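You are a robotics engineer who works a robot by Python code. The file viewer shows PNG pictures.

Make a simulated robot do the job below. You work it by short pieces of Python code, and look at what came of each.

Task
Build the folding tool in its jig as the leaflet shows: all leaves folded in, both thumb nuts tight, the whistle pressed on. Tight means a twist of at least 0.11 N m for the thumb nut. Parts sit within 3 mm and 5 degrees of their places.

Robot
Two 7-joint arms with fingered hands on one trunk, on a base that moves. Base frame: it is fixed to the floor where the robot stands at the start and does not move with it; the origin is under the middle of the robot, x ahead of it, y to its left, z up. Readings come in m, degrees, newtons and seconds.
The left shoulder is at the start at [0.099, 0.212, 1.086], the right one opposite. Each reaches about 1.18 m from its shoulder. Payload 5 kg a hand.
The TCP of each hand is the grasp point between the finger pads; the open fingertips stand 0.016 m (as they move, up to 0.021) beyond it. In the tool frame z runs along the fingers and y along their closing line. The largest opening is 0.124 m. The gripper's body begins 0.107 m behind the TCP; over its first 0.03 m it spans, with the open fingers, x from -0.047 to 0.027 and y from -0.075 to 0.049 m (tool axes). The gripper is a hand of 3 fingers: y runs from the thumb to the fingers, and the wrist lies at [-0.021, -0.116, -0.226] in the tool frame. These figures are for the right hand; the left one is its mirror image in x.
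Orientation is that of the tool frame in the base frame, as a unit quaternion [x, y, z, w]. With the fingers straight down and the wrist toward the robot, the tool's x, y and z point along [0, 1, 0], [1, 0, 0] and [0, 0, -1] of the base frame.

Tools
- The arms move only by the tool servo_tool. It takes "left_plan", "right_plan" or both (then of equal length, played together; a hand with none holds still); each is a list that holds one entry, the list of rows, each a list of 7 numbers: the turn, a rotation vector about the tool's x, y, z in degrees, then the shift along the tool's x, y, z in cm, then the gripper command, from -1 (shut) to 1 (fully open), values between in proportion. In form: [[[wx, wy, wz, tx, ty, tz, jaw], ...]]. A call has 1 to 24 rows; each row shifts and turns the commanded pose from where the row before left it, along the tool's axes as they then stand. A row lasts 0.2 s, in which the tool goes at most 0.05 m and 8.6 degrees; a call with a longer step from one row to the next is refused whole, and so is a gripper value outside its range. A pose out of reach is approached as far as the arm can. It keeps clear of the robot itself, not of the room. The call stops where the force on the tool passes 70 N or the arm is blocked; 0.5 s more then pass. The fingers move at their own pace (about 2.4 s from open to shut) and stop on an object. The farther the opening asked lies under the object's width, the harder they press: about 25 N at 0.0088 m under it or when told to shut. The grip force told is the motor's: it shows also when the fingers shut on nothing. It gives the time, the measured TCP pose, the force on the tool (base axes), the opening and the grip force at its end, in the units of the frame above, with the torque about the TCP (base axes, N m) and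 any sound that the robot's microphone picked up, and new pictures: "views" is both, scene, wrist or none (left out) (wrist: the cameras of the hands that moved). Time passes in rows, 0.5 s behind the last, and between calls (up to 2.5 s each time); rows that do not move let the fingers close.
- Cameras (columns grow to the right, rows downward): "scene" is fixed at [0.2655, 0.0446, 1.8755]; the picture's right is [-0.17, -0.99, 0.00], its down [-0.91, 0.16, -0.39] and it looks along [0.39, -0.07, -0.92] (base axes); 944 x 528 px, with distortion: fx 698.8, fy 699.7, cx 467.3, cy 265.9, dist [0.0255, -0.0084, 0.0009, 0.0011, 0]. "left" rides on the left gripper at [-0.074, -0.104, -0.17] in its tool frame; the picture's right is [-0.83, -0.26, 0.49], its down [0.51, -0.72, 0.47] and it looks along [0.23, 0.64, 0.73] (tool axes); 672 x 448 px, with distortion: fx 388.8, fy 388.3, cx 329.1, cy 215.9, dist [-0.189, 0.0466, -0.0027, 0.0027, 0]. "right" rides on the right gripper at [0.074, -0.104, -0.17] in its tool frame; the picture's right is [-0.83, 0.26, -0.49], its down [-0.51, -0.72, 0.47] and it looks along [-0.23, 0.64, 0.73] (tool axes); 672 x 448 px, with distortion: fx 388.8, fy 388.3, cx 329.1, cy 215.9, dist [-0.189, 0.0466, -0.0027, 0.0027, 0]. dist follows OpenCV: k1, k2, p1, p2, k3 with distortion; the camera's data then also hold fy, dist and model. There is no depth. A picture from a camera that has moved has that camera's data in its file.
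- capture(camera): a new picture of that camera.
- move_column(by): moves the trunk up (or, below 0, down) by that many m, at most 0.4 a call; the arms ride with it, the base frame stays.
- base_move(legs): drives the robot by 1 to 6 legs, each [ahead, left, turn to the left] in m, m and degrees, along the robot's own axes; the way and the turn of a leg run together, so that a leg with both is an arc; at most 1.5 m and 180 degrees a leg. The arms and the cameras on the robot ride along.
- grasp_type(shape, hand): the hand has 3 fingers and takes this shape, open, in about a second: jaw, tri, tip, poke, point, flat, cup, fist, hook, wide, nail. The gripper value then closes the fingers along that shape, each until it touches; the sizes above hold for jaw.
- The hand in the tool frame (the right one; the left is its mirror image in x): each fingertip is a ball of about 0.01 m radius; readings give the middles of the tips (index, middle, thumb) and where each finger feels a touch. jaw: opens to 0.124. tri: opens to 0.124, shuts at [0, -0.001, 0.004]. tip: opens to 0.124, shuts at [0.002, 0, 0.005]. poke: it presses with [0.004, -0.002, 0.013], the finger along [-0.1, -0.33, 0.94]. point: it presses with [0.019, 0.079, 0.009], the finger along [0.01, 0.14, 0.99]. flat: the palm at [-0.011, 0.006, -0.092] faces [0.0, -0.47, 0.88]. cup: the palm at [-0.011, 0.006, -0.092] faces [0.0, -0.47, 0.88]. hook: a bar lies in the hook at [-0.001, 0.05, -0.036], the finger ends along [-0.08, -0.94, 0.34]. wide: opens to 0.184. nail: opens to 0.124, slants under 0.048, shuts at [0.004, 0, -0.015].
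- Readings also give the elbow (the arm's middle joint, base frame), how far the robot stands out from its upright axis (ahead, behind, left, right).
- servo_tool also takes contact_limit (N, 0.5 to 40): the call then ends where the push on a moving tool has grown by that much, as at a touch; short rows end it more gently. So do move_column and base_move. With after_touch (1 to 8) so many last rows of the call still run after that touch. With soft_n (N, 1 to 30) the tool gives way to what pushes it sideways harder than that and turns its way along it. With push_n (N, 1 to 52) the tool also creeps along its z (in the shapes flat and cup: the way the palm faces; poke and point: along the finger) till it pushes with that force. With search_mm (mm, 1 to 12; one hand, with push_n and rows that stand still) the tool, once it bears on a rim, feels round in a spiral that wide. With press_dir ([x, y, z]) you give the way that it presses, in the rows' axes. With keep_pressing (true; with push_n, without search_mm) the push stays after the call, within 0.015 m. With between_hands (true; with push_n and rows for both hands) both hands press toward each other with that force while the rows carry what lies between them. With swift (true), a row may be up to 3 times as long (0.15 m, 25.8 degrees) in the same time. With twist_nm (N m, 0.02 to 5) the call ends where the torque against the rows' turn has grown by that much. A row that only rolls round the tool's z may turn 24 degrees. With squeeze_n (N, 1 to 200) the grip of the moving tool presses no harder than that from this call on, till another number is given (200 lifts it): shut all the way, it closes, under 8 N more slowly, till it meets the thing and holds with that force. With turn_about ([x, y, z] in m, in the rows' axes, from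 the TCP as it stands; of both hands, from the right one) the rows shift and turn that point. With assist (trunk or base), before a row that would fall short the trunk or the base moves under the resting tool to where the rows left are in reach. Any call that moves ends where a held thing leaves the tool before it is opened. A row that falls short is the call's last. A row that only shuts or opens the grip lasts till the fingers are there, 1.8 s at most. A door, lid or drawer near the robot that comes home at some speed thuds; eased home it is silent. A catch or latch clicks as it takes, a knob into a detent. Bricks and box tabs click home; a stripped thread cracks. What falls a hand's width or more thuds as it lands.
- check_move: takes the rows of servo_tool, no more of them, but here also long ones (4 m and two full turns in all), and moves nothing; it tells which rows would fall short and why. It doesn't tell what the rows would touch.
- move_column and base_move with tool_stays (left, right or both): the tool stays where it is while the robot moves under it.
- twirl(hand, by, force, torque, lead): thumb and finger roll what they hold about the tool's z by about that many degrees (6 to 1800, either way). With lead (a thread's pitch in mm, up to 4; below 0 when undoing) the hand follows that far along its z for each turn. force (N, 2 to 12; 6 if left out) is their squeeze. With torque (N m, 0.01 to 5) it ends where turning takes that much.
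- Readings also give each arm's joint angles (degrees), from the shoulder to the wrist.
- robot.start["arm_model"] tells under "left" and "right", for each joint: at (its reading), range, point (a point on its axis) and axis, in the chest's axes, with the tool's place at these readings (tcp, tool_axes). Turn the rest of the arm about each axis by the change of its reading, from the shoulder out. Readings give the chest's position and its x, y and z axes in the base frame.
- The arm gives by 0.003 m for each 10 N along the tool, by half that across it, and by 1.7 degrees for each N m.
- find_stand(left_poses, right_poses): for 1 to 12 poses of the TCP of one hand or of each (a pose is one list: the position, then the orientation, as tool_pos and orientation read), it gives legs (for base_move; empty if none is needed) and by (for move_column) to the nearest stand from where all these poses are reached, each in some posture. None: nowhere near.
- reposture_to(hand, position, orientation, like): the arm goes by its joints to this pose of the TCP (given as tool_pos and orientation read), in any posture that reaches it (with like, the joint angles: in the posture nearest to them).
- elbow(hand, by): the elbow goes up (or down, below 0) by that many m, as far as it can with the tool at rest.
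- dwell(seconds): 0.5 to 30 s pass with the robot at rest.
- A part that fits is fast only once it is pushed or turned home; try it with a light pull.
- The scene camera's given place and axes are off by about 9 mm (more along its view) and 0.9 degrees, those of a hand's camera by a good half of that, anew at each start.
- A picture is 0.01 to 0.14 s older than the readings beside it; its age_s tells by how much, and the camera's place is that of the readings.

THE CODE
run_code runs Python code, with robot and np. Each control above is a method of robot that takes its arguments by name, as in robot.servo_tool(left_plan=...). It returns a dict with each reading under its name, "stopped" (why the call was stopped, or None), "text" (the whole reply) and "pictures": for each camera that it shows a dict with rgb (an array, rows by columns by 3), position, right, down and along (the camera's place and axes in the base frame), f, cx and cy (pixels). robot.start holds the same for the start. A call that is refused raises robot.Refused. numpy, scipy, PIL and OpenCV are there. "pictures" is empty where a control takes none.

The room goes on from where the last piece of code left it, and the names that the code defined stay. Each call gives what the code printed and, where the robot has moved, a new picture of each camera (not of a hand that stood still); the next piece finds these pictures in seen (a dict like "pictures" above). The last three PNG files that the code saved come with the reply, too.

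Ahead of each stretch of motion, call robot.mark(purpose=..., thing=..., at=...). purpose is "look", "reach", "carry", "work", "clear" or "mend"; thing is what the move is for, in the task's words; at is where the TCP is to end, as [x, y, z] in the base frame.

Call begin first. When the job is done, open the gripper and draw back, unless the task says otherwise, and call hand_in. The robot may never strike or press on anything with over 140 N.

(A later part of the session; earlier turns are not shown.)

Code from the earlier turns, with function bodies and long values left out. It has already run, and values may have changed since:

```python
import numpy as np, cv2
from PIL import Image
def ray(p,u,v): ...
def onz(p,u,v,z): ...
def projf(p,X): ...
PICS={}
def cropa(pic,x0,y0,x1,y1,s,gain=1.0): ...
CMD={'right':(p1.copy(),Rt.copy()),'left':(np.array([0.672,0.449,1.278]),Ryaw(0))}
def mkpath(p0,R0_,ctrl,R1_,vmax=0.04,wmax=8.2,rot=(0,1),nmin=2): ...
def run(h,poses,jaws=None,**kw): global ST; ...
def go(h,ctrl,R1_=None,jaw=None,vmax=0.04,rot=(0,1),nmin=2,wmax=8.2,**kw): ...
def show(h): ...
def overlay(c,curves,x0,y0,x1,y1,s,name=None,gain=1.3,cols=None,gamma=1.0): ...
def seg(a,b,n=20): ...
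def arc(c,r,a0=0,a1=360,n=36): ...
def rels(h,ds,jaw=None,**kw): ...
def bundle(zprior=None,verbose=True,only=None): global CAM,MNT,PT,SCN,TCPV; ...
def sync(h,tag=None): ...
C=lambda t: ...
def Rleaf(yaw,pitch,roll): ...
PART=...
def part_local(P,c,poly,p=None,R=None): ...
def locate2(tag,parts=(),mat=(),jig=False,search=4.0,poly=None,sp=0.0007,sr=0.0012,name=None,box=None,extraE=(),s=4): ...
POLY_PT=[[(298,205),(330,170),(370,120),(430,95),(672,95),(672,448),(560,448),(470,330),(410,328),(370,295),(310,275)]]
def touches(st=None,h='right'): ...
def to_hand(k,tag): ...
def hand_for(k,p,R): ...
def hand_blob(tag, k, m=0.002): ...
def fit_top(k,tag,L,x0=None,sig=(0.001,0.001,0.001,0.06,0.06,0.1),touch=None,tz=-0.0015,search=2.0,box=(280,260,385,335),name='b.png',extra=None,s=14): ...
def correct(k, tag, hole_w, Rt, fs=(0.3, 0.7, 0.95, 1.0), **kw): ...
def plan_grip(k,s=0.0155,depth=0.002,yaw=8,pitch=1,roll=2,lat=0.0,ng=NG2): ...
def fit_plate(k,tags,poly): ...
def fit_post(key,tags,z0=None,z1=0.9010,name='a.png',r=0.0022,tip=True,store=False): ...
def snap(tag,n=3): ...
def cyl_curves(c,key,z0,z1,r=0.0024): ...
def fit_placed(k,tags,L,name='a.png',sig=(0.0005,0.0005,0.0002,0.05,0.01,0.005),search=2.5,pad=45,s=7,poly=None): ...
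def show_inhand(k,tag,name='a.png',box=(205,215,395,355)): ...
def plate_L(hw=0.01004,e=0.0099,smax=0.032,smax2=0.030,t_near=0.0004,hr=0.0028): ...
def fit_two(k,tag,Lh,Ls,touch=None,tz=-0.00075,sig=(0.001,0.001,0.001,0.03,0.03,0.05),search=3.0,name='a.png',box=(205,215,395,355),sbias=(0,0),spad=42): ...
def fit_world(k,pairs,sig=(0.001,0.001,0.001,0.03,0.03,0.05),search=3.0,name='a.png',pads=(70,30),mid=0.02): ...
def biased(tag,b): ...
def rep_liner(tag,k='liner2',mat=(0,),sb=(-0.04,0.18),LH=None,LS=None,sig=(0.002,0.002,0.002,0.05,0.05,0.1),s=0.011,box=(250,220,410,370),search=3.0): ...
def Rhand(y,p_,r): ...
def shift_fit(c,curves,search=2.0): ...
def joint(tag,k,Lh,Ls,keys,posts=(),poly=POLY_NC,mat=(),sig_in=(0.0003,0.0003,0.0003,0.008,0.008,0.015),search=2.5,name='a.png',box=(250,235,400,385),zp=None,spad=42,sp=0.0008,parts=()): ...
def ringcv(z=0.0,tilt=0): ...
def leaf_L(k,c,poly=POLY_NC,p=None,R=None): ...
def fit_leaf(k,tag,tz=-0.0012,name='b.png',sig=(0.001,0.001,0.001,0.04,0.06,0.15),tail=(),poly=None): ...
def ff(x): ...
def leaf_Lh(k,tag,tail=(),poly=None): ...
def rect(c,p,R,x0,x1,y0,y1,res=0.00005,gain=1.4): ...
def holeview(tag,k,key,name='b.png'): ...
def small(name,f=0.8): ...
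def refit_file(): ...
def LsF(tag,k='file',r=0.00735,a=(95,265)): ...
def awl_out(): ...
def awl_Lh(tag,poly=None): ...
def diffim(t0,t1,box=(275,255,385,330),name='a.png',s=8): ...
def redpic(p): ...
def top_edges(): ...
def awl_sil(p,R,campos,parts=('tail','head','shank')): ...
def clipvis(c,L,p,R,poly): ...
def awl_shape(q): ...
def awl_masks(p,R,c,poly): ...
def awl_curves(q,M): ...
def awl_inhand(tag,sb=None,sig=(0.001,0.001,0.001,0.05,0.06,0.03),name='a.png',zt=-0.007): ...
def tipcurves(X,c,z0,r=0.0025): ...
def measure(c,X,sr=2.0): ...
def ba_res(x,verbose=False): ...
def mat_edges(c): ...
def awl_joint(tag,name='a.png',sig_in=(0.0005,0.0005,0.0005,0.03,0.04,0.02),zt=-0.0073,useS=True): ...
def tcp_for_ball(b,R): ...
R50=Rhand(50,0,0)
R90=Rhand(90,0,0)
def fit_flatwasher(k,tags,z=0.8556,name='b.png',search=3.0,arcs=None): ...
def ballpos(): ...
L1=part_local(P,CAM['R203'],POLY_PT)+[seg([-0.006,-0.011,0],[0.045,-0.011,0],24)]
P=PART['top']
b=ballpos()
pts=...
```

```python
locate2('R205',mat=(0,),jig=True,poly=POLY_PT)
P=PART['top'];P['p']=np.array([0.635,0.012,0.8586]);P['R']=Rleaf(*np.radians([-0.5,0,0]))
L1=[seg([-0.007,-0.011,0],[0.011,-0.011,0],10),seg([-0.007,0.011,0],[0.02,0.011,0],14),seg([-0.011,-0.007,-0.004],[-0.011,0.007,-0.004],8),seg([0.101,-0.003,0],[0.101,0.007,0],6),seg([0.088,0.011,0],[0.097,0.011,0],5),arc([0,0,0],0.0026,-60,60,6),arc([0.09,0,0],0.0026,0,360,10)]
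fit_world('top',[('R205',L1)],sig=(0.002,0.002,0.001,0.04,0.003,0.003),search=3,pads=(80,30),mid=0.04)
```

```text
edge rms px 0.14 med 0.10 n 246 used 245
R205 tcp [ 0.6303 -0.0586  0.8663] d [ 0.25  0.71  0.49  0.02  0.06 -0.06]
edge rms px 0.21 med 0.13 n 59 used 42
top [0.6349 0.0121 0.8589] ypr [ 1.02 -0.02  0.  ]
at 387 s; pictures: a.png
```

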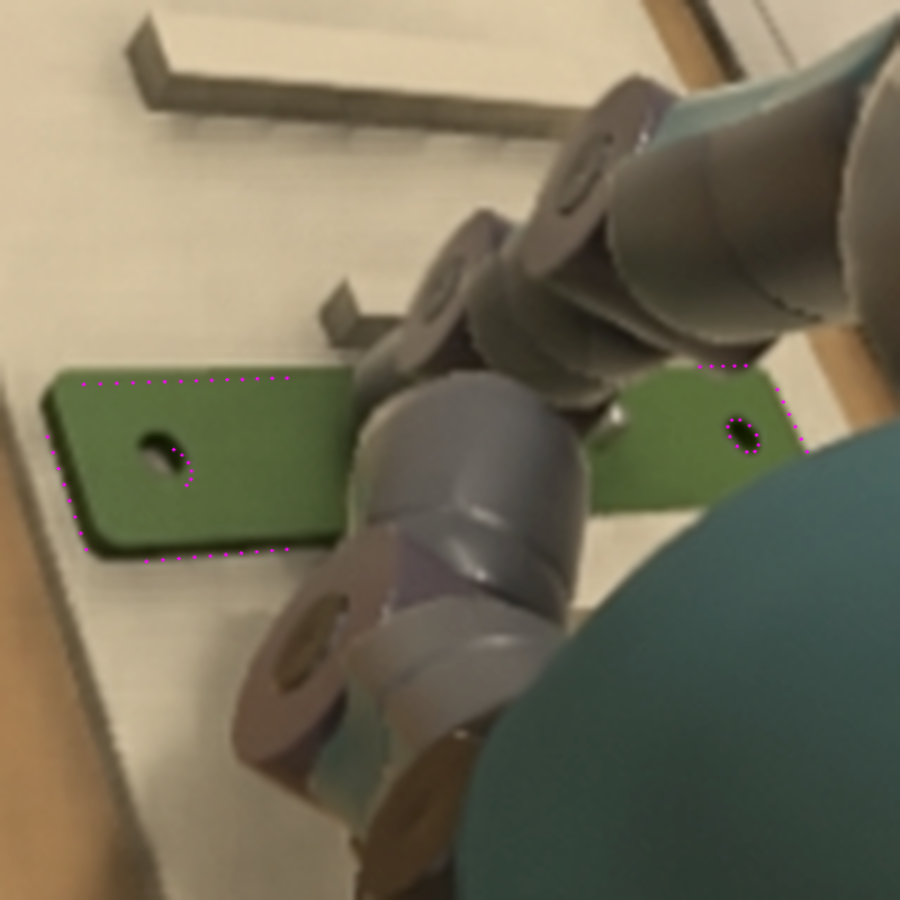

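```python
PART['top']['p']=np.array([0.6349,0.014,0.8587]);PART['top']['R']=np.eye(3)
sync('right');b=ballpos()
go('right',[CMD['right'][0]+[0,0,0.022],tcp_for_ball((0.749,0.0145,0.892),R50),tcp_for_ball((0.748,0.0145,0.867),R50)],R50,vmax=0.022)
show('right');b=ballpos();print(b,touches())
sync('right')
pts=[(0.746,0.014,0.8642),(0.742,0.014,0.8636),(0.736,0.014,0.8636),(0.728,0.014,0.8636),(0.720,0.014,0.8636),(0.712,0.014,0.8636),(0.705,0.014,0.8636),(0.7005,0.014,0.8636)]
rels('right',[np.array(p)-b for p in pts],contact_limit=5)
show('right');print(ballpos(),touches());snap('R206')
Image.fromarray(np.hstack([cropa(PICS[t],170,140,410,280,4,1.3) for t in ('R205','R206')])).save('a.png')
```

```text
t 388.5 right [ 0.7134 -0.0571  0.8661] -cmd mm [ 0.3 -0.9 -1.2] ypr [50.27  0.11 -0.04] F [0.4, -0.3, 0.4] T [-0.03, -0.01, -0.02] open 0.1188 grip 0.0
   q [120.2, 47.6, -99.4, 90.6, 95.4, -43.4, -10.3] elbow [0.3166, -0.4311, 1.1695] tips [[0.017, 0.0785, 0.0001], [-0.0135, -0.009, -0.0705], [0.0235, 0.0381, -0.0323]]
    ["right joints allow a turn about the tool's z of: [180.0, -150.0]"]
[0.7505 0.0141 0.8658] [None, None, None]
t 391.0 right [ 0.6628 -0.0566  0.8637] -cmd mm [-0.6  0.6 -0.2] ypr [50.12 -0.04 -0.11] F [0.2, -0.7, 0.6] T [0.04, 0.02, -0.03] open 0.0 grip 0.1
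   q [121.3, 51.9, -101.8, 99.5, 90.4, -41.6, -3.7] elbow [0.2883, -0.4534, 1.1804] tips [[0.019, 0.0781, 0.0002], [-0.0135, -0.009, -0.0705], [0.0235, 0.0381, -0.0323]]
    ['right_touch: [[0.0185, 0.0762, 0.0075], -, -]', "right joints allow a turn about the tool's z of: [170.0, -170.0]"]
[0.6983 0.0155 0.8635] [array([0.0185, 0.0762, 0.0075]), None, None]
at 391 s; pictures: scene, right, a.png
```

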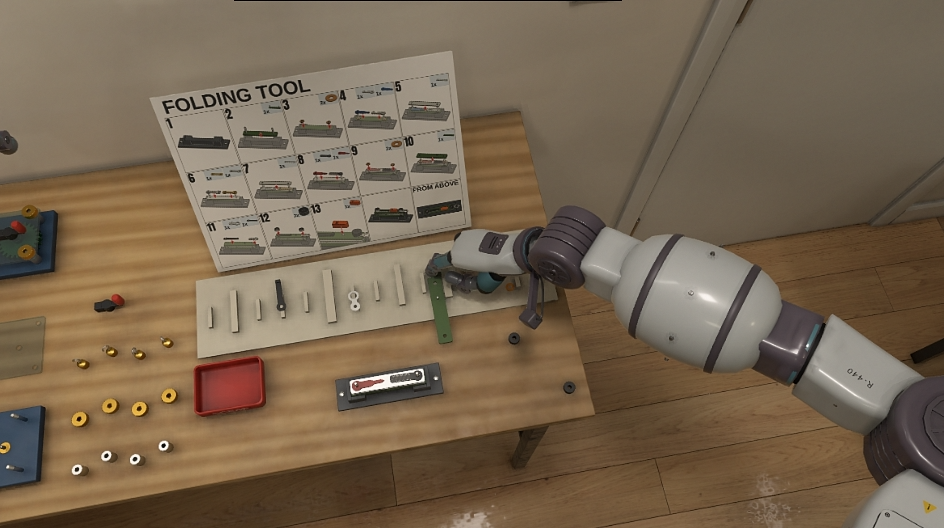

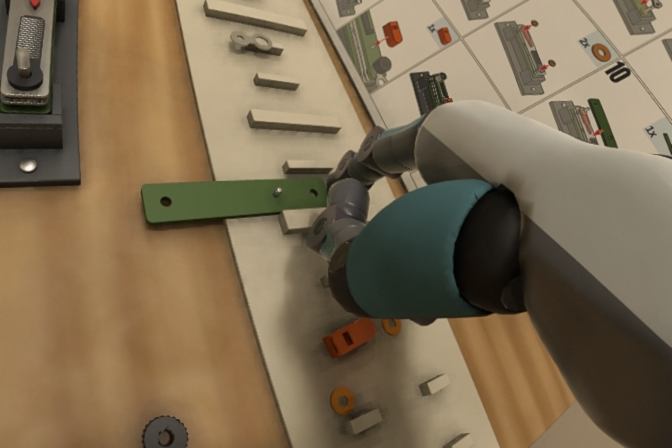

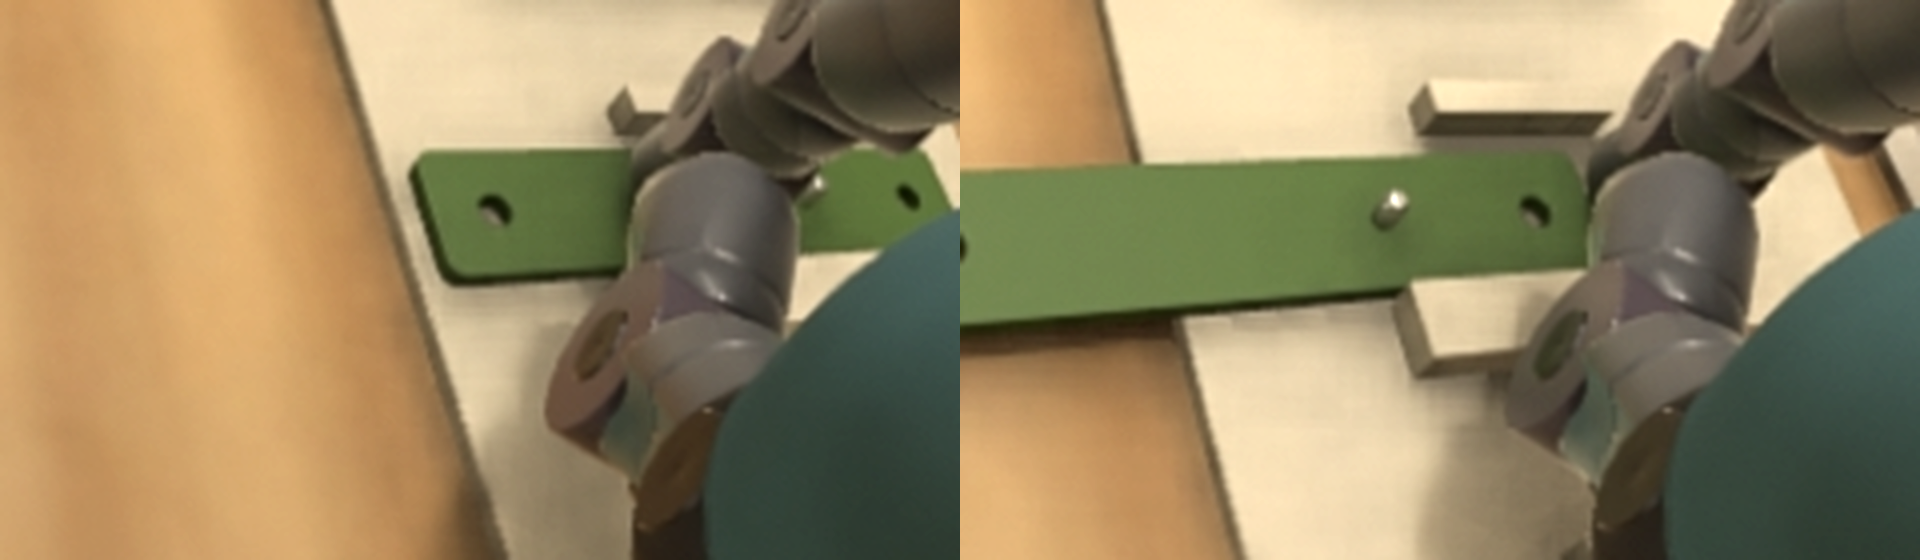

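```python
BALL=np.array([0.0187,0.0772,0.0])
sync('right');b=ballpos()
w=PART['wb']['p'];hov=np.array([w[0],w[1]-0.001,0.8678])
robot.mark(purpose='reach',thing='washer',at=np.round(tcp_for_ball(hov-[0,0,0.005],R90),4).tolist())
def ballpath(b0,R0,ctrl,R1,**kw):
    return [(p-R@BALL,R) for p,R in mkpath(b0,R0,ctrl,R1,**kw)]
b0=CMD['right'][0]+CMD['right'][1]@BALL
ps=ballpath(b0,R50,[b0+[0.003,0,0.035],hov+[0,0,0.03],hov],R90,vmax=0.022,rot=(0.1,0.9))
print(len(ps),[np.round(p+R@BALL,4).tolist() for p,R in ps])
run('right',ps);show('right');snap('R207');print(ballpos())
locate2('R207',mat=(0,),poly=POLY_PT)
tp,tR=TCPV['R207'];print('ball (vis)',tp+tR@BALL)
overlay(CAM['R207'],[arc(w,0.007),arc(w,0.0026,n=12),tp+tR@BALL],290,130,400,240,8,'a.png',gain=1.5,gamma=0.8)
```

```text
9 [[0.6981, 0.0146, 0.8637], [0.6984, 0.0142, 0.8676], [0.6994, 0.0084, 0.8776], [0.7006, -0.0085, 0.8868], [0.7015, -0.0301, 0.8901], [0.7022, -0.0519, 0.8882], [0.7026, -0.0698, 0.8809], [0.7028, -0.0768, 0.8717], [0.7028, -0.0773, 0.8678]]
t 393.1 right [ 0.722  -0.154   0.8681] -cmd mm [0.5 0.5 0.3] ypr [90.11 -0.11 -0.  ] F [-0.2, -0.8, 0.2] T [0.01, -0.02, -0.01] open 0.0 grip 0.0
   q [114.4, 44.9, -89.8, 68.3, 123.0, -71.3, -74.5] elbow [0.3277, -0.413, 1.1427] tips [[0.019, 0.0781, 0.0002], [-0.0135, -0.009, -0.0705], [0.0235, 0.0381, -0.0323]]
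    ["right joints allow a turn about the tool's z of: [230.0, -100.0]"]
[ 0.7028 -0.0759  0.8681]
edge rms px 0.10 med 0.07 n 57 used 52
R207 tcp [ 0.7223 -0.154   0.8681] d [ 0.28 -0.   -0.05 -0.   -0.   -0.01]
ball (vis) [ 0.7034 -0.0768  0.8682]
at 393 s; pictures: scene, right, a.png
```

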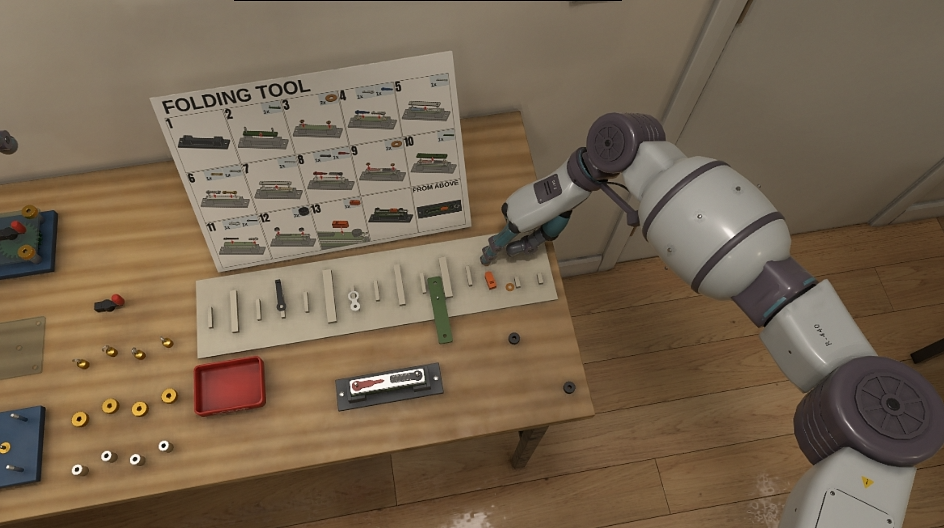

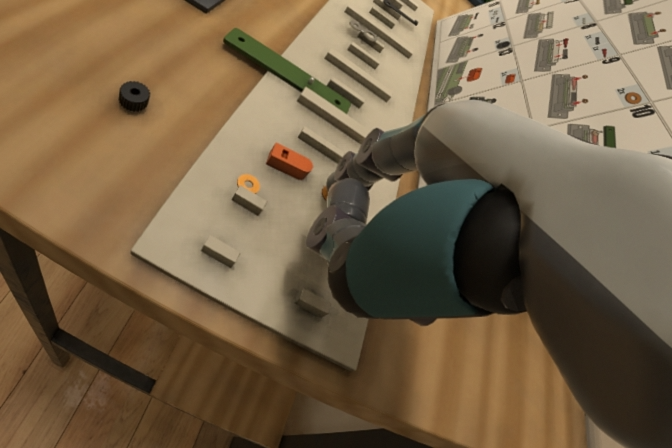

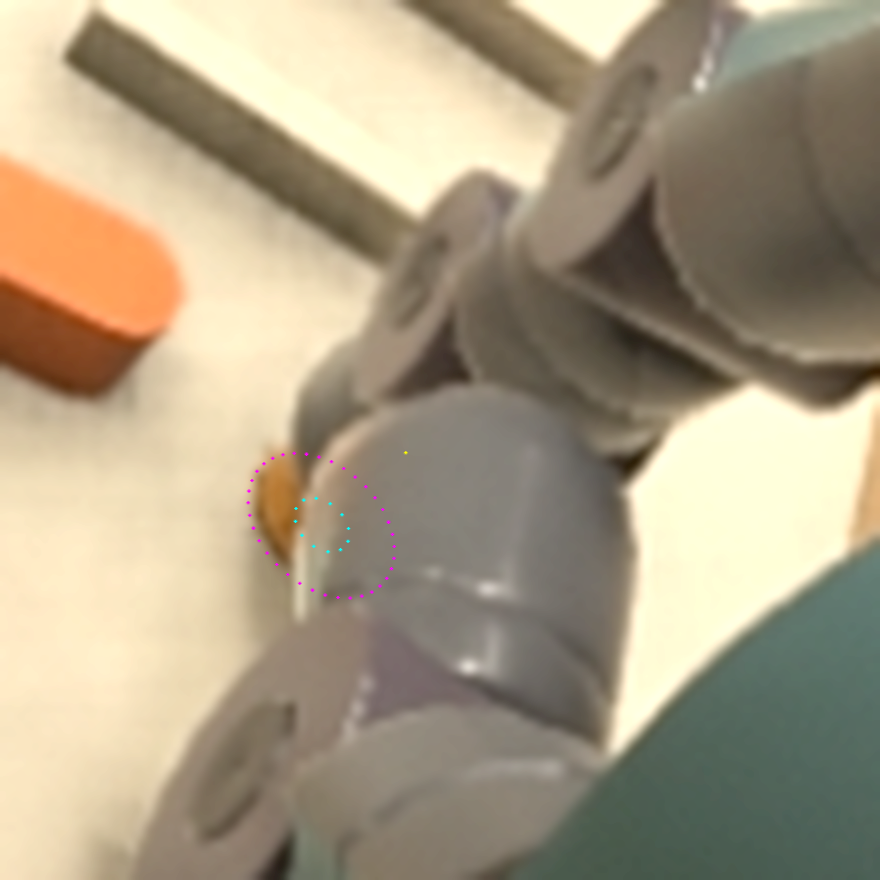

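```python
sync('right')
rels('right',[(-0.0002,-0.0003,-0.002),(-0.0003,-0.0006,-0.0035),(-0.0003,-0.0008,-0.005),(-0.0003,-0.0009,-0.0062),(-0.0003,-0.001,-0.0072)],contact_limit=1.5)
show('right');b=ballpos();print(b,touches());snap('R208')
robot.mark(purpose='work',thing='washer',at=np.round(tcp_for_ball((0.6236,-0.025,0.863),R90),4).tolist())
sync('right')
pts=[b[:2],b[:2]+[0.0008,0.0015],b[:2]+[0.003,0.006],(0.709,-0.063),(0.712,-0.054),(0.7125,-0.045),(0.711,-0.037),(0.706,-0.030),(0.699,-0.0265),(0.692,-0.026)]
rels('right',[np.r_[np.array(p)-b[:2],0] for p in pts],push_n=2.5)
show('right');print(ballpos(),touches());snap('R209')
Image.fromarray(np.hstack([cropa(PICS[t],250,130,400,280,6,1.4) for t in ('R208','R209')])).save('a.png')
```

```text
!! stopped in row 4 (right hand): the force on the tool changed by as much as was asked; the commanded pose now lies on the row's line, as far along as the tool got []
t 394.5 right [ 0.721  -0.1537  0.8642] -cmd mm [-0.7  1.3  3.3] ypr [90.11  0.    0.  ] F [-0.5, -1.0, 0.5] T [0.05, 0.0, -0.02] open 0.1191 grip 0.1
   q [114.0, 44.8, -89.6, 68.2, 122.8, -71.1, -74.6] elbow [0.3285, -0.4123, 1.1378] tips [[0.019, 0.0781, 0.0002], [-0.0135, -0.009, -0.0705], [0.0235, 0.0381, -0.0323]]
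    ['right_touch: [[0.0171, 0.0782, 0.0081], -, -]', "right joints allow a turn about the tool's z of: [230.0, -100.0]", "stopped in row 4 (right hand): the force on the tool changed by as much as was asked; the commanded pose now lies on the row's line, as far along as the tool got"]
[ 0.7018 -0.0756  0.864 ] [array([0.0171, 0.0782, 0.0081]), None, None]
t 397.0 right [ 0.7117 -0.1049  0.8636] -cmd mm [ 0.5 -0.8 -0.6] ypr [90.   -0.11  0.  ] F [-0.6, -1.1, 1.8] T [0.07, -0.03, -0.04] open 0.0 grip 0.0
   q [113.2, 43.6, -88.6, 72.7, 120.3, -68.3, -69.3] elbow [0.3322, -0.4055, 1.1358] tips [[0.0193, 0.0794, -0.0016], [-0.0135, -0.009, -0.0705], [0.0235, 0.0381, -0.0323]]
    ['right_touch: [[0.0191, 0.0795, 0.0068], -, -]', "right joints allow a turn about the tool's z of: [220.0, -110.0]"]
[ 0.6924 -0.0255  0.8654] [array([0.0191, 0.0795, 0.0068]), None, None]
at 397 s; pictures: scene, right, a.png
```

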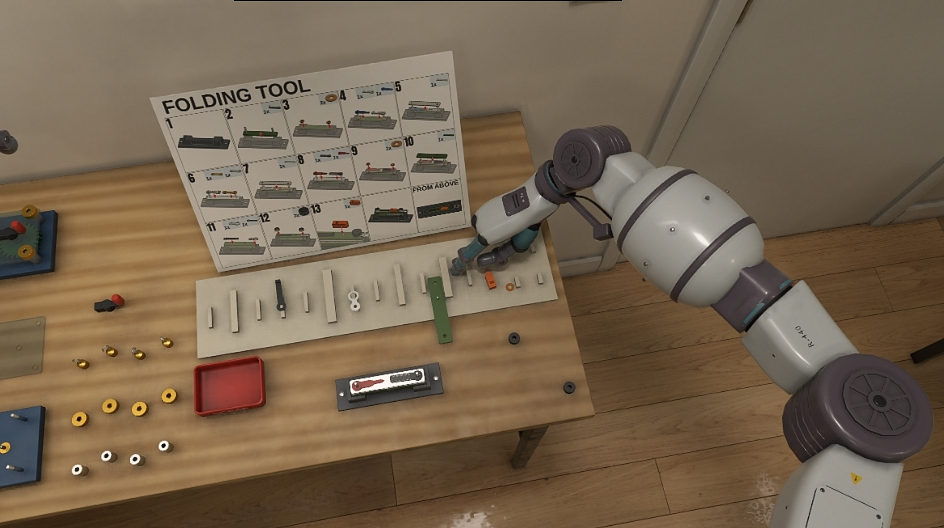

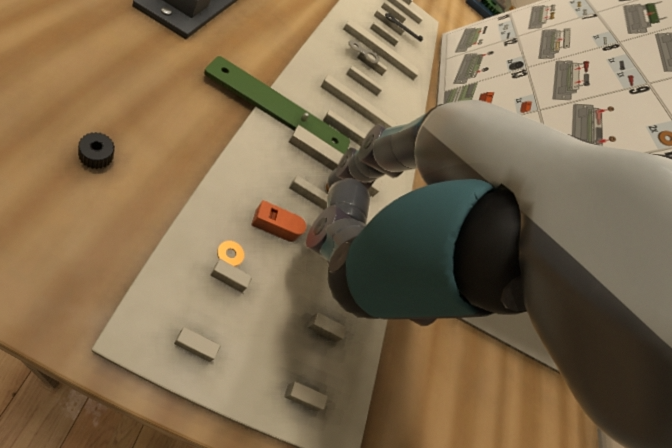

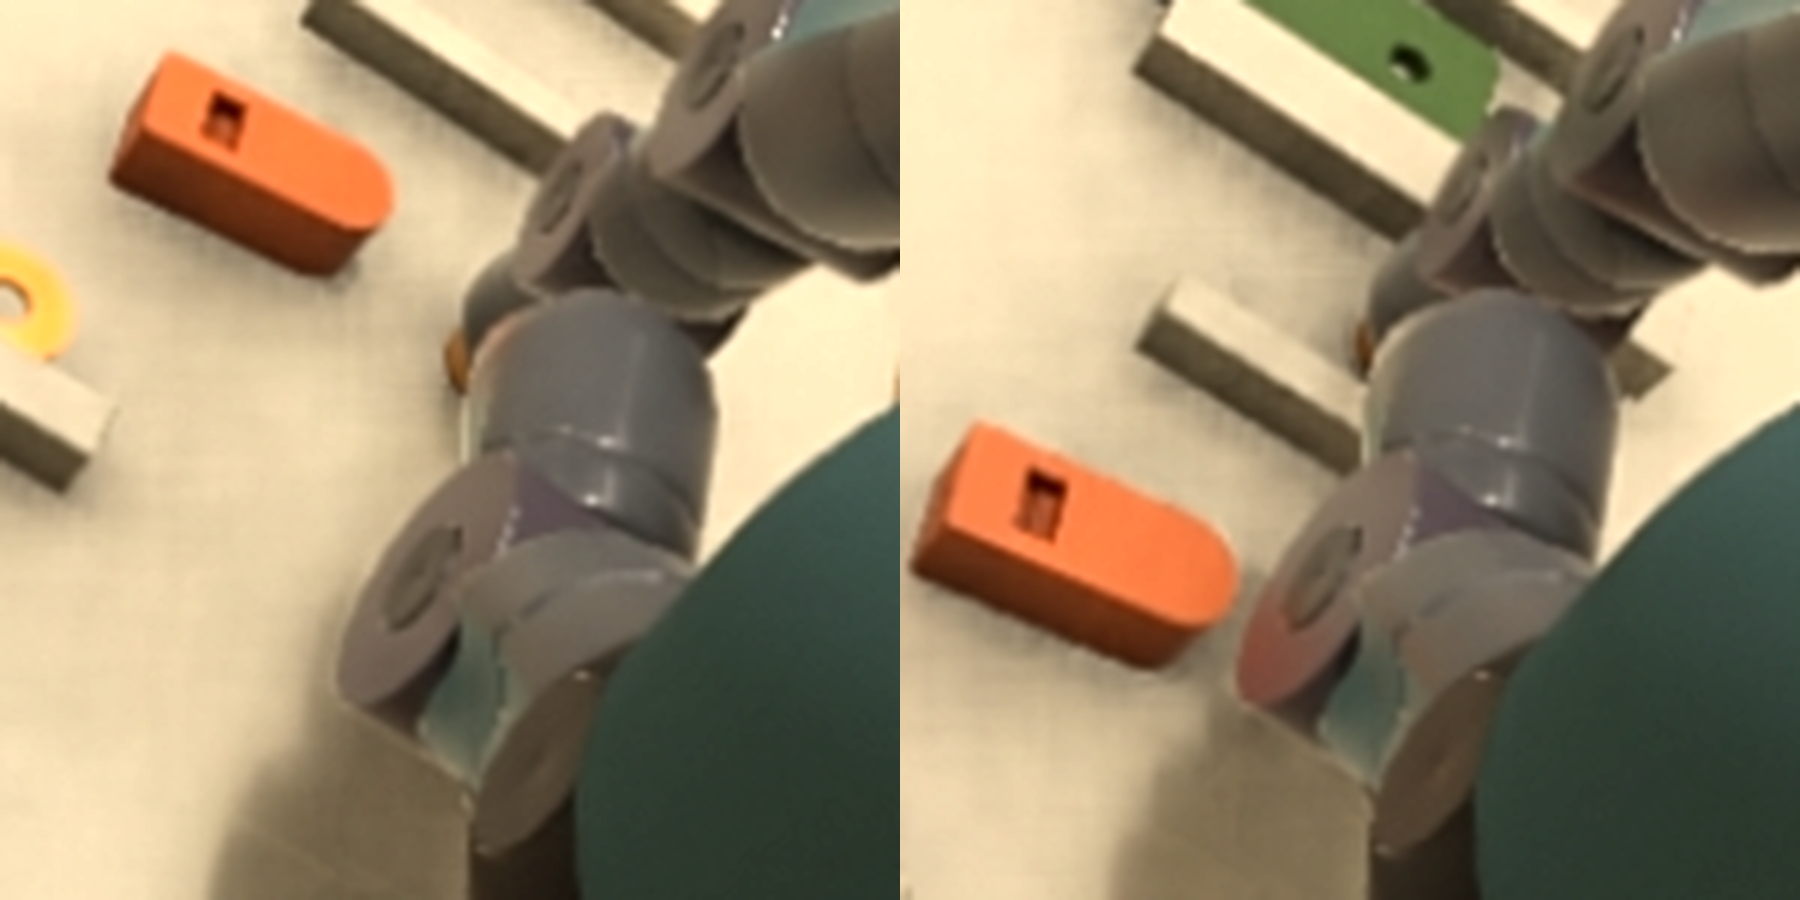

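```python
sync('right');b=ballpos()
pts=[(0.689,-0.0255),(0.681,-0.0255),(0.671,-0.0255),(0.661,-0.0255),(0.651,-0.0255),(0.642,-0.0255),(0.634,-0.0255),(0.629,-0.0255),(0.6265,-0.0255)]
rels('right',[np.r_[np.array(p)-b[:2],0] for p in pts],push_n=2.5)
show('right');print(ballpos(),touches());snap('R210')
locate2('R210',mat=(0,),jig=True,poly=POLY_PT)
b=ballpos()
def washview(tag,w,name='a.png',pad=22,s=20):
    c=CAM[tag];u,v=np.round(projf(c,np.array(w))[0]).astype(int)
    cv=[arc(w,0.007),arc(w,0.0026,n=12),seg([0.6203,w[1]-0.03,0.8546],[0.6203,w[1]+0.03,0.8546],61)]
    Image.fromarray(np.hstack([overlay(c,cv,u-pad,v-pad,u+pad,v+pad,s,gain=1.5,gamma=0.8),overlay(c,[],u-pad,v-pad,u+pad,v+pad,s,gain=1.5,gamma=0.8)])).save(name)
washview('R210',[b[0],b[1],0.8556])
```

```text
t 399.2 right [ 0.6456 -0.1043  0.8638] -cmd mm [-0.2  0.6  0.2] ypr [90.   -0.11  0.  ] F [1.2, -0.1, 1.9] T [0.13, 0.04, -0.06] open 0.1188 grip 0.0
   q [111.8, 51.0, -87.7, 86.5, 117.3, -64.9, -63.2] elbow [0.29, -0.4495, 1.1309] tips [[0.0185, 0.0771, 0.0007], [-0.0135, -0.009, -0.0705], [0.0235, 0.0381, -0.0323]]
    ['right_touch: [[0.0202, 0.0771, 0.0084], -, -]', "right joints allow a turn about the tool's z of: [210.0, -130.0]"]
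[ 0.6271 -0.0272  0.8633] [array([0.0202, 0.0771, 0.0084]), None, None]
edge rms px 0.14 med 0.09 n 157 used 150
R210 tcp [ 0.6467 -0.1045  0.8635] d [ 1.08 -0.25 -0.31  0.    0.02 -0.06]
at 399 s; pictures: scene, right, a.png
```

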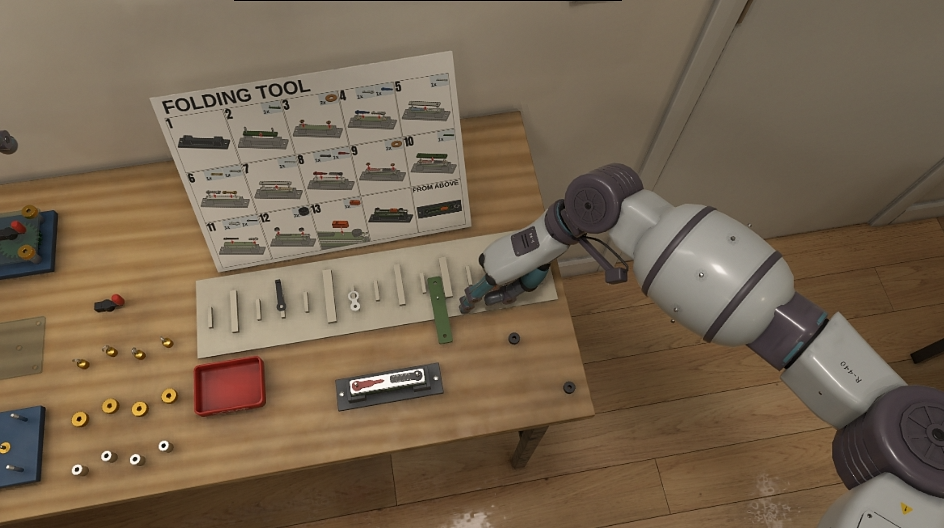

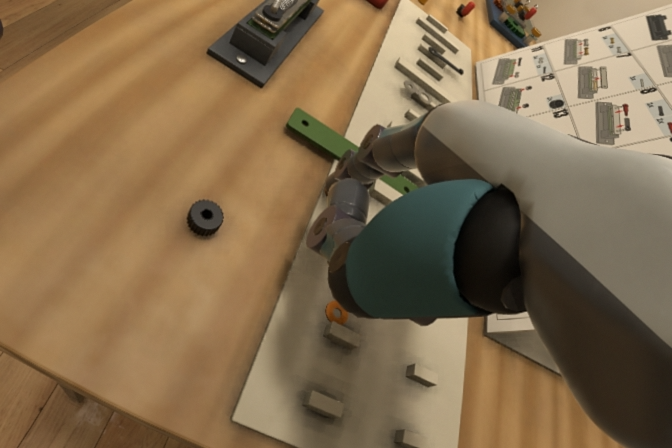

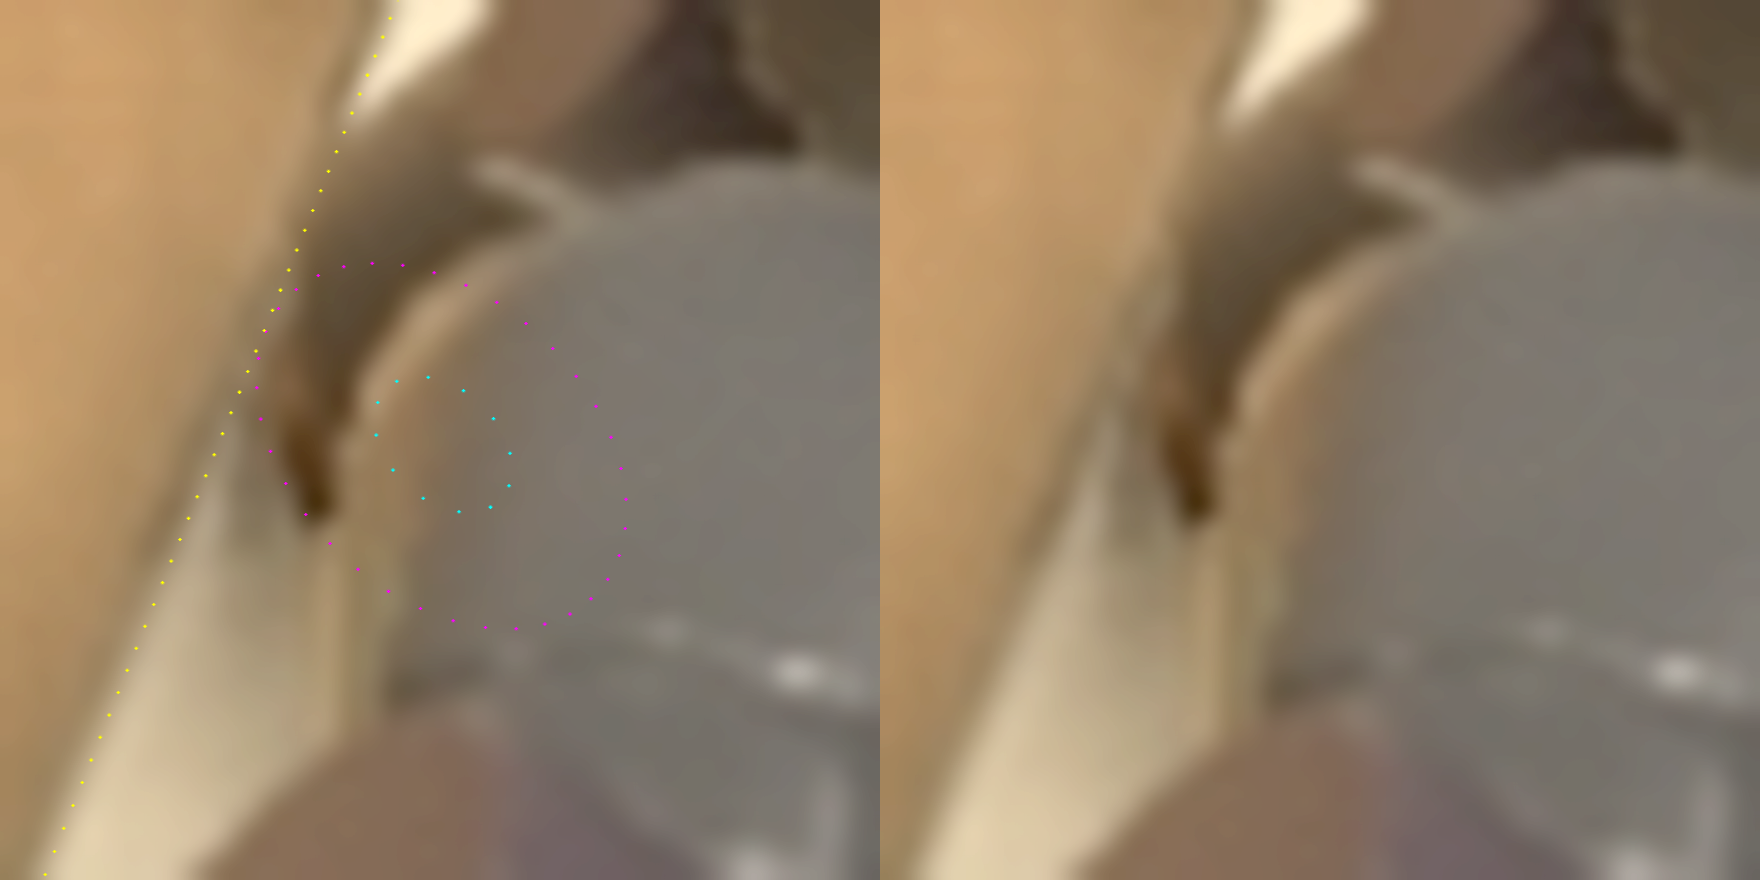

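```python
sync('right')
rels('right',[(-0.001,0,0),(-0.002,0,0),(-0.0024,0,0)],push_n=2.0)
print(ballpos())
sync('right');b0=CMD['right'][0]+CMD['right'][1]@BALL
w=PART['wa']['p'];hov=np.array([w[0]+0.0005,w[1]+0.0002,0.8678])
robot.mark(purpose='reach',thing='washer',at=np.round(tcp_for_ball(hov-[0,0,0.005],R90),4).tolist())
ps=ballpath(b0,R90,[b0+[0,0,0.035],hov+[-0.004,0,0.035],hov],R90,vmax=0.022)
print(len(ps),[np.round(p+R@BALL,4).tolist() for p,R in ps])
run('right',ps);show('right');snap('R211');print(ballpos())
locate2('R211',mat=(0,),poly=POLY_PT)
tp,tR=TCPV['R211'];print('ball (vis)',tp+tR@BALL)
PART['wb']['p']=np.array([0.625,-0.027,0.8556])
fit_flatwasher('wb',['R211'],name='b.png')
washview('R211',w)
```

```text
[ 0.626  -0.0264  0.8625]
9 [[0.6258, -0.0263, 0.8627], [0.6259, -0.0266, 0.8664], [0.6273, -0.0312, 0.8765], [0.6318, -0.0456, 0.8869], [0.6381, -0.0651, 0.8915], [0.6448, -0.0848, 0.8898], [0.6507, -0.0999, 0.8812], [0.6533, -0.1047, 0.8715], [0.6538, -0.105, 0.8678]]
t 402.1 right [ 0.6714 -0.1837  0.8671] -cmd mm [-1.1 -1.5 -0.7] ypr [90.11  0.    0.  ] F [-0.1, 0.6, 0.2] T [-0.04, 0.0, -0.03] open 0.0 grip 0.1
   q [111.0, 52.3, -85.4, 78.0, 119.7, -71.2, -71.8] elbow [0.2825, -0.4571, 1.1308] tips [[0.0185, 0.0771, 0.0007], [-0.0135, -0.009, -0.0705], [0.0235, 0.0381, -0.0323]]
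    ["right joints allow a turn about the tool's z of: [220.0, -110.0]"]
[ 0.6527 -0.1066  0.8664]
edge rms px 0.16 med 0.09 n 50 used 43
R211 tcp [ 0.6716 -0.1837  0.8671] d [ 0.24 -0.    0.03  0.01 -0.   -0.09]
ball (vis) [ 0.6529 -0.1065  0.8671]
edge rms px 0.31 med 0.21 n 36 used 36
wb [ 0.625  -0.0254  0.8556]
at 402 s; pictures: scene, right, b.png, a.png
```

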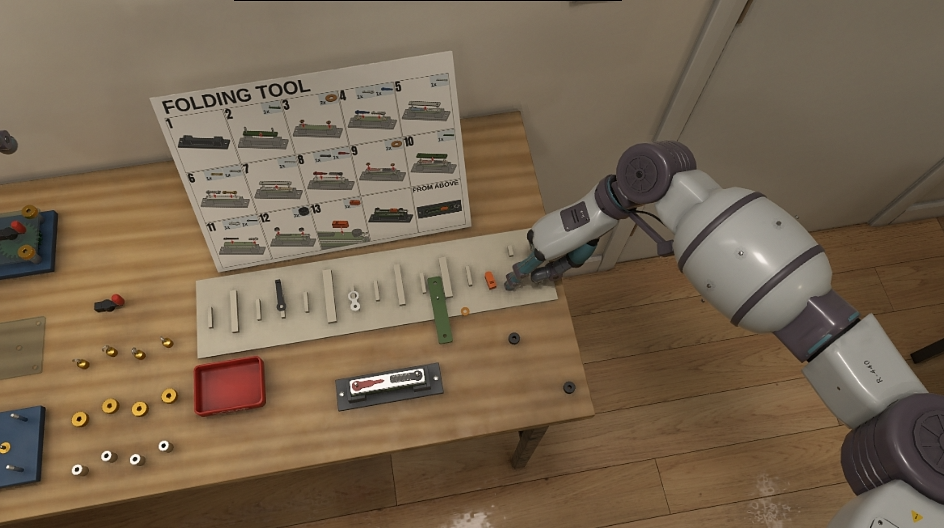

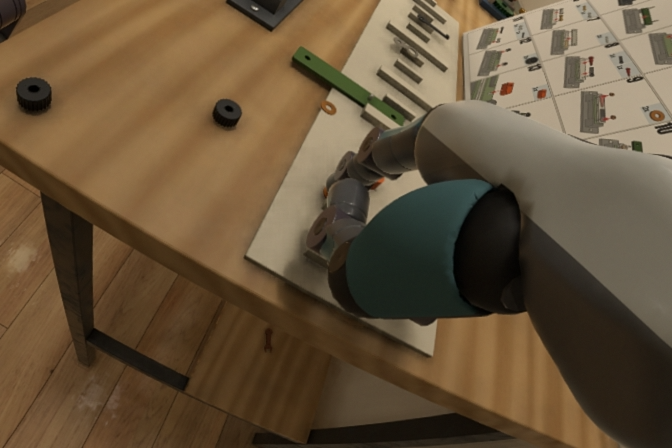

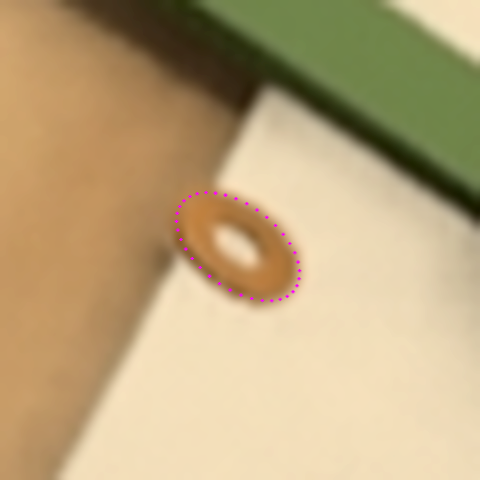

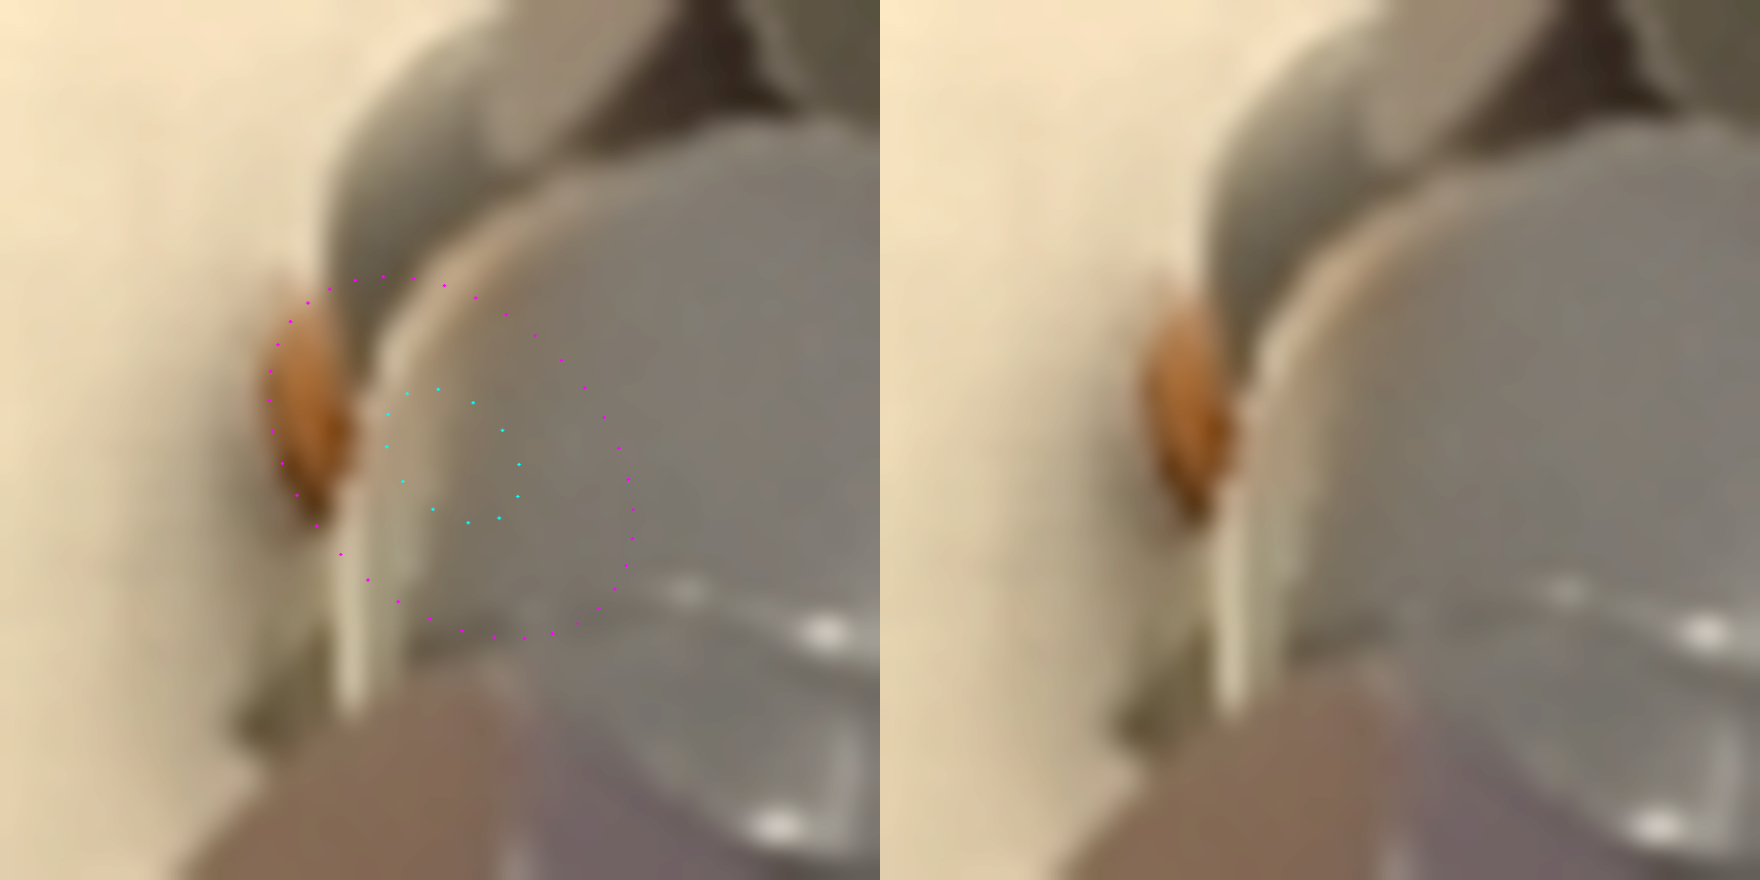

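```python
c=CAM['R211'];o,d=ray(c,268,340);print(o,d)
for z in (0.0,0.15,0.3,0.45,0.6): print(z,onz(c,268,340,z))
ims=[cropa(PICS['R211'],228,300,308,380,8,1.8)]
Image.fromarray(np.hstack(ims)).save('a.png')
Image.fromarray(np.hstack([cropa(PICS[t],0,0,672,448,1,1.5) for t in ('R33','R207')])).save('b.png')
Image.fromarray(np.hstack([cropa(PICS[t],0,0,672,448,1,1.5) for t in ('R0','R2')])).save('c.png')
```

```text
[ 0.5989 -0.2827  1.0352] [ 0.2507  0.3458 -0.9042]
0.0 [0.8859 0.1131 0.    ]
0.15 [0.8443 0.0558 0.15  ]
0.3 [ 0.8027 -0.0016  0.3   ]
0.45 [ 0.7612 -0.059   0.45  ]
0.6 [ 0.7196 -0.1163  0.6   ]
at 402 s; pictures: a.png, b.png, c.png
```

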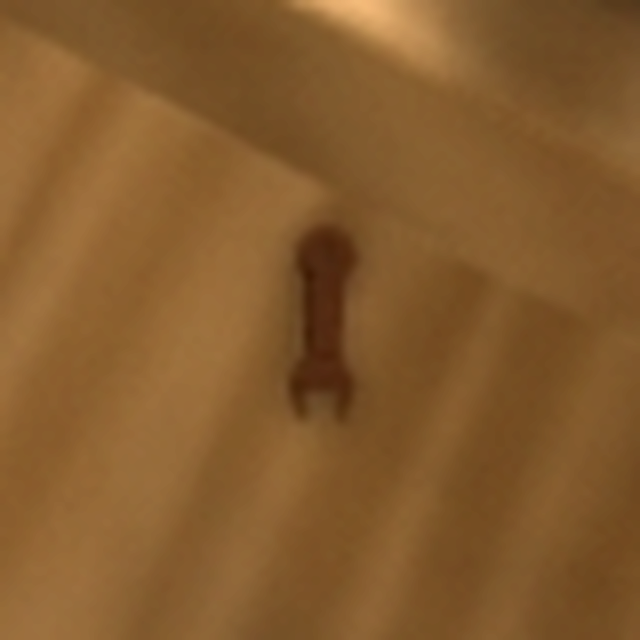

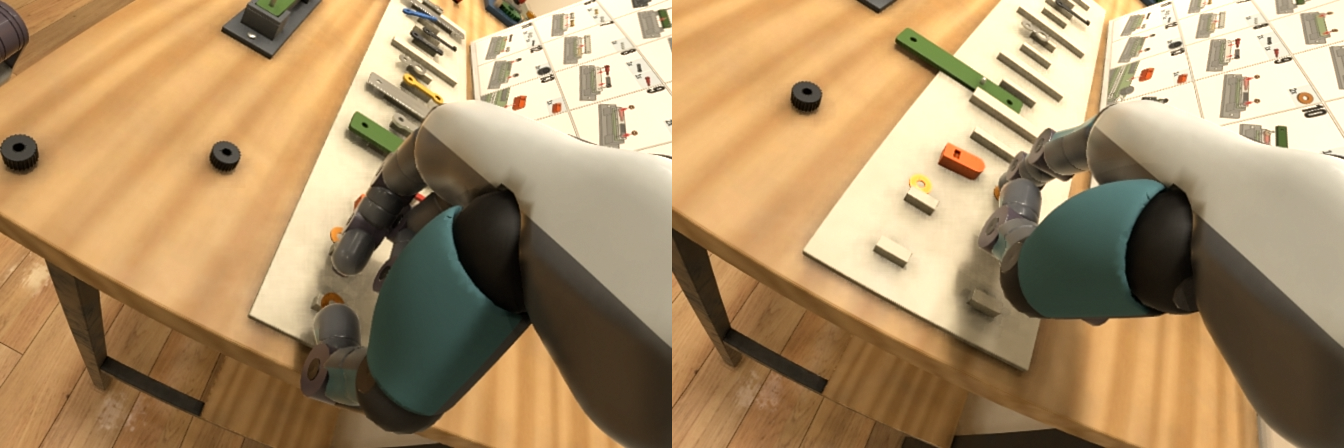

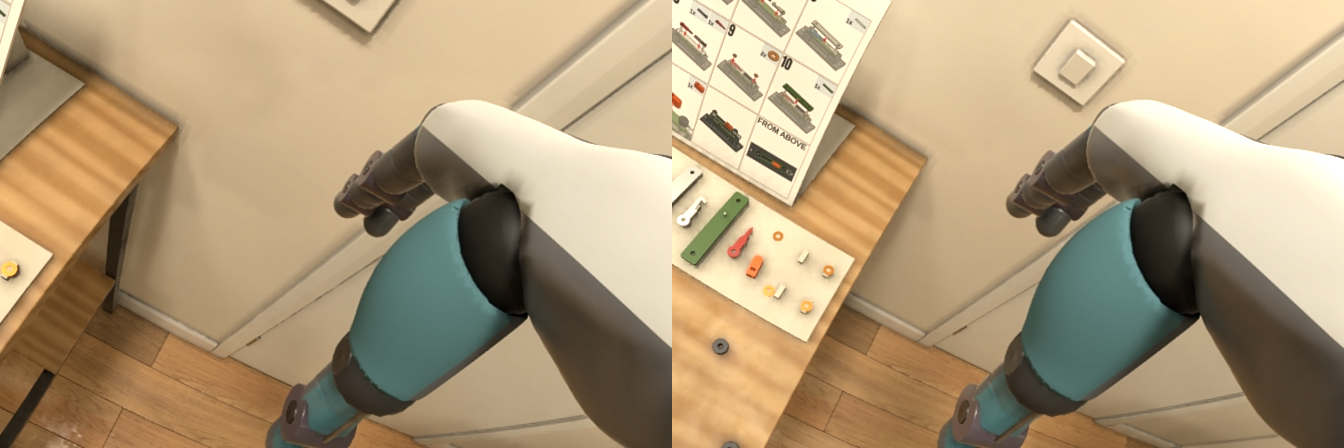

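```python
sync('right')
rels('right',[(0.0004,0.001,-0.001),(0.0007,0.0016,-0.0025),(0.0007,0.0016,-0.0038),(0.0007,0.0016,-0.005),(0.0007,0.0016,-0.006)],contact_limit=1.5)
show('right');b=ballpos();print(b,touches());snap('R212')
robot.mark(purpose='work',thing='washer',at=np.round(tcp_for_ball((0.625,-0.134,0.863),R90),4).tolist())
sync('right')
pts=[b[:2],b[:2]+[-0.002,0],b[:2]+[-0.007,0],(0.640,-0.106),(0.636,-0.111),(0.634,-0.118),(0.633,-0.125),(0.632,-0.131),(0.6295,-0.1335),(0.627,-0.134)]
rels('right',[np.r_[np.array(p)-b[:2],0] for p in pts],push_n=2.5)
show('right');b=ballpos();print(b,touches());snap('R213')
locate2('R213',mat=(0,),poly=POLY_PT)
washview('R213',[b[0],b[1],0.8556])
```

```text
!! stopped in row 5 (right hand): the force on the tool changed by as much as was asked; the commanded pose now lies on the row's line, as far along as the tool got []
t 403.8 right [ 0.6732 -0.182   0.8638] -cmd mm [1.1 0.1 2.7] ypr [90.11 -0.11 -0.  ] F [-0.1, -0.1, 0.5] T [0.11, -0.01, 0.03] open 0.0 grip 0.0
   q [110.7, 52.1, -85.2, 77.7, 119.7, -71.1, -71.9] elbow [0.2816, -0.4562, 1.13] tips [[0.0192, 0.0781, 0.0006], [-0.0135, -0.009, -0.0705], [0.0235, 0.0381, -0.0323]]
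    ['right_touch: [[0.0179, 0.0778, 0.0079], -, -]', "right joints allow a turn about the tool's z of: [220.0, -110.0]", "stopped in row 5 (right hand): the force on the tool changed by as much as was asked; the commanded pose now lies on the row's line, as far along as the tool got"]
[ 0.6538 -0.1039  0.8634] [array([0.0179, 0.0778, 0.0079]), None, None]
t 406.3 right [ 0.6464 -0.211   0.8633] -cmd mm [ 0.   1.1 -0.5] ypr [89.89 -0.57  0.  ] F [0.9, 0.8, 4.7] T [0.38, 0.05, -0.07] open 0.1188 grip 0.1
   q [109.1, 56.6, -83.7, 81.2, 119.9, -71.5, -72.9] elbow [0.2514, -0.4787, 1.1252] tips [[0.0189, 0.0773, 0.0005], [-0.0135, -0.009, -0.0705], [0.0235, 0.0381, -0.0323]]
    ['right_touch: [[0.0183, 0.0793, 0.0066], -, -]', "right joints allow a turn about the tool's z of: [220.0, -110.0]"]
[ 0.6277 -0.1337  0.8636] [array([0.0183, 0.0793, 0.0066]), None, None]
edge rms px 0.14 med 0.08 n 28 used 26
R213 tcp [ 0.6462 -0.211   0.8632] d [-0.23  0.   -0.06  0.01  0.   -0.03]
at 406 s; pictures: scene, right, a.png
```

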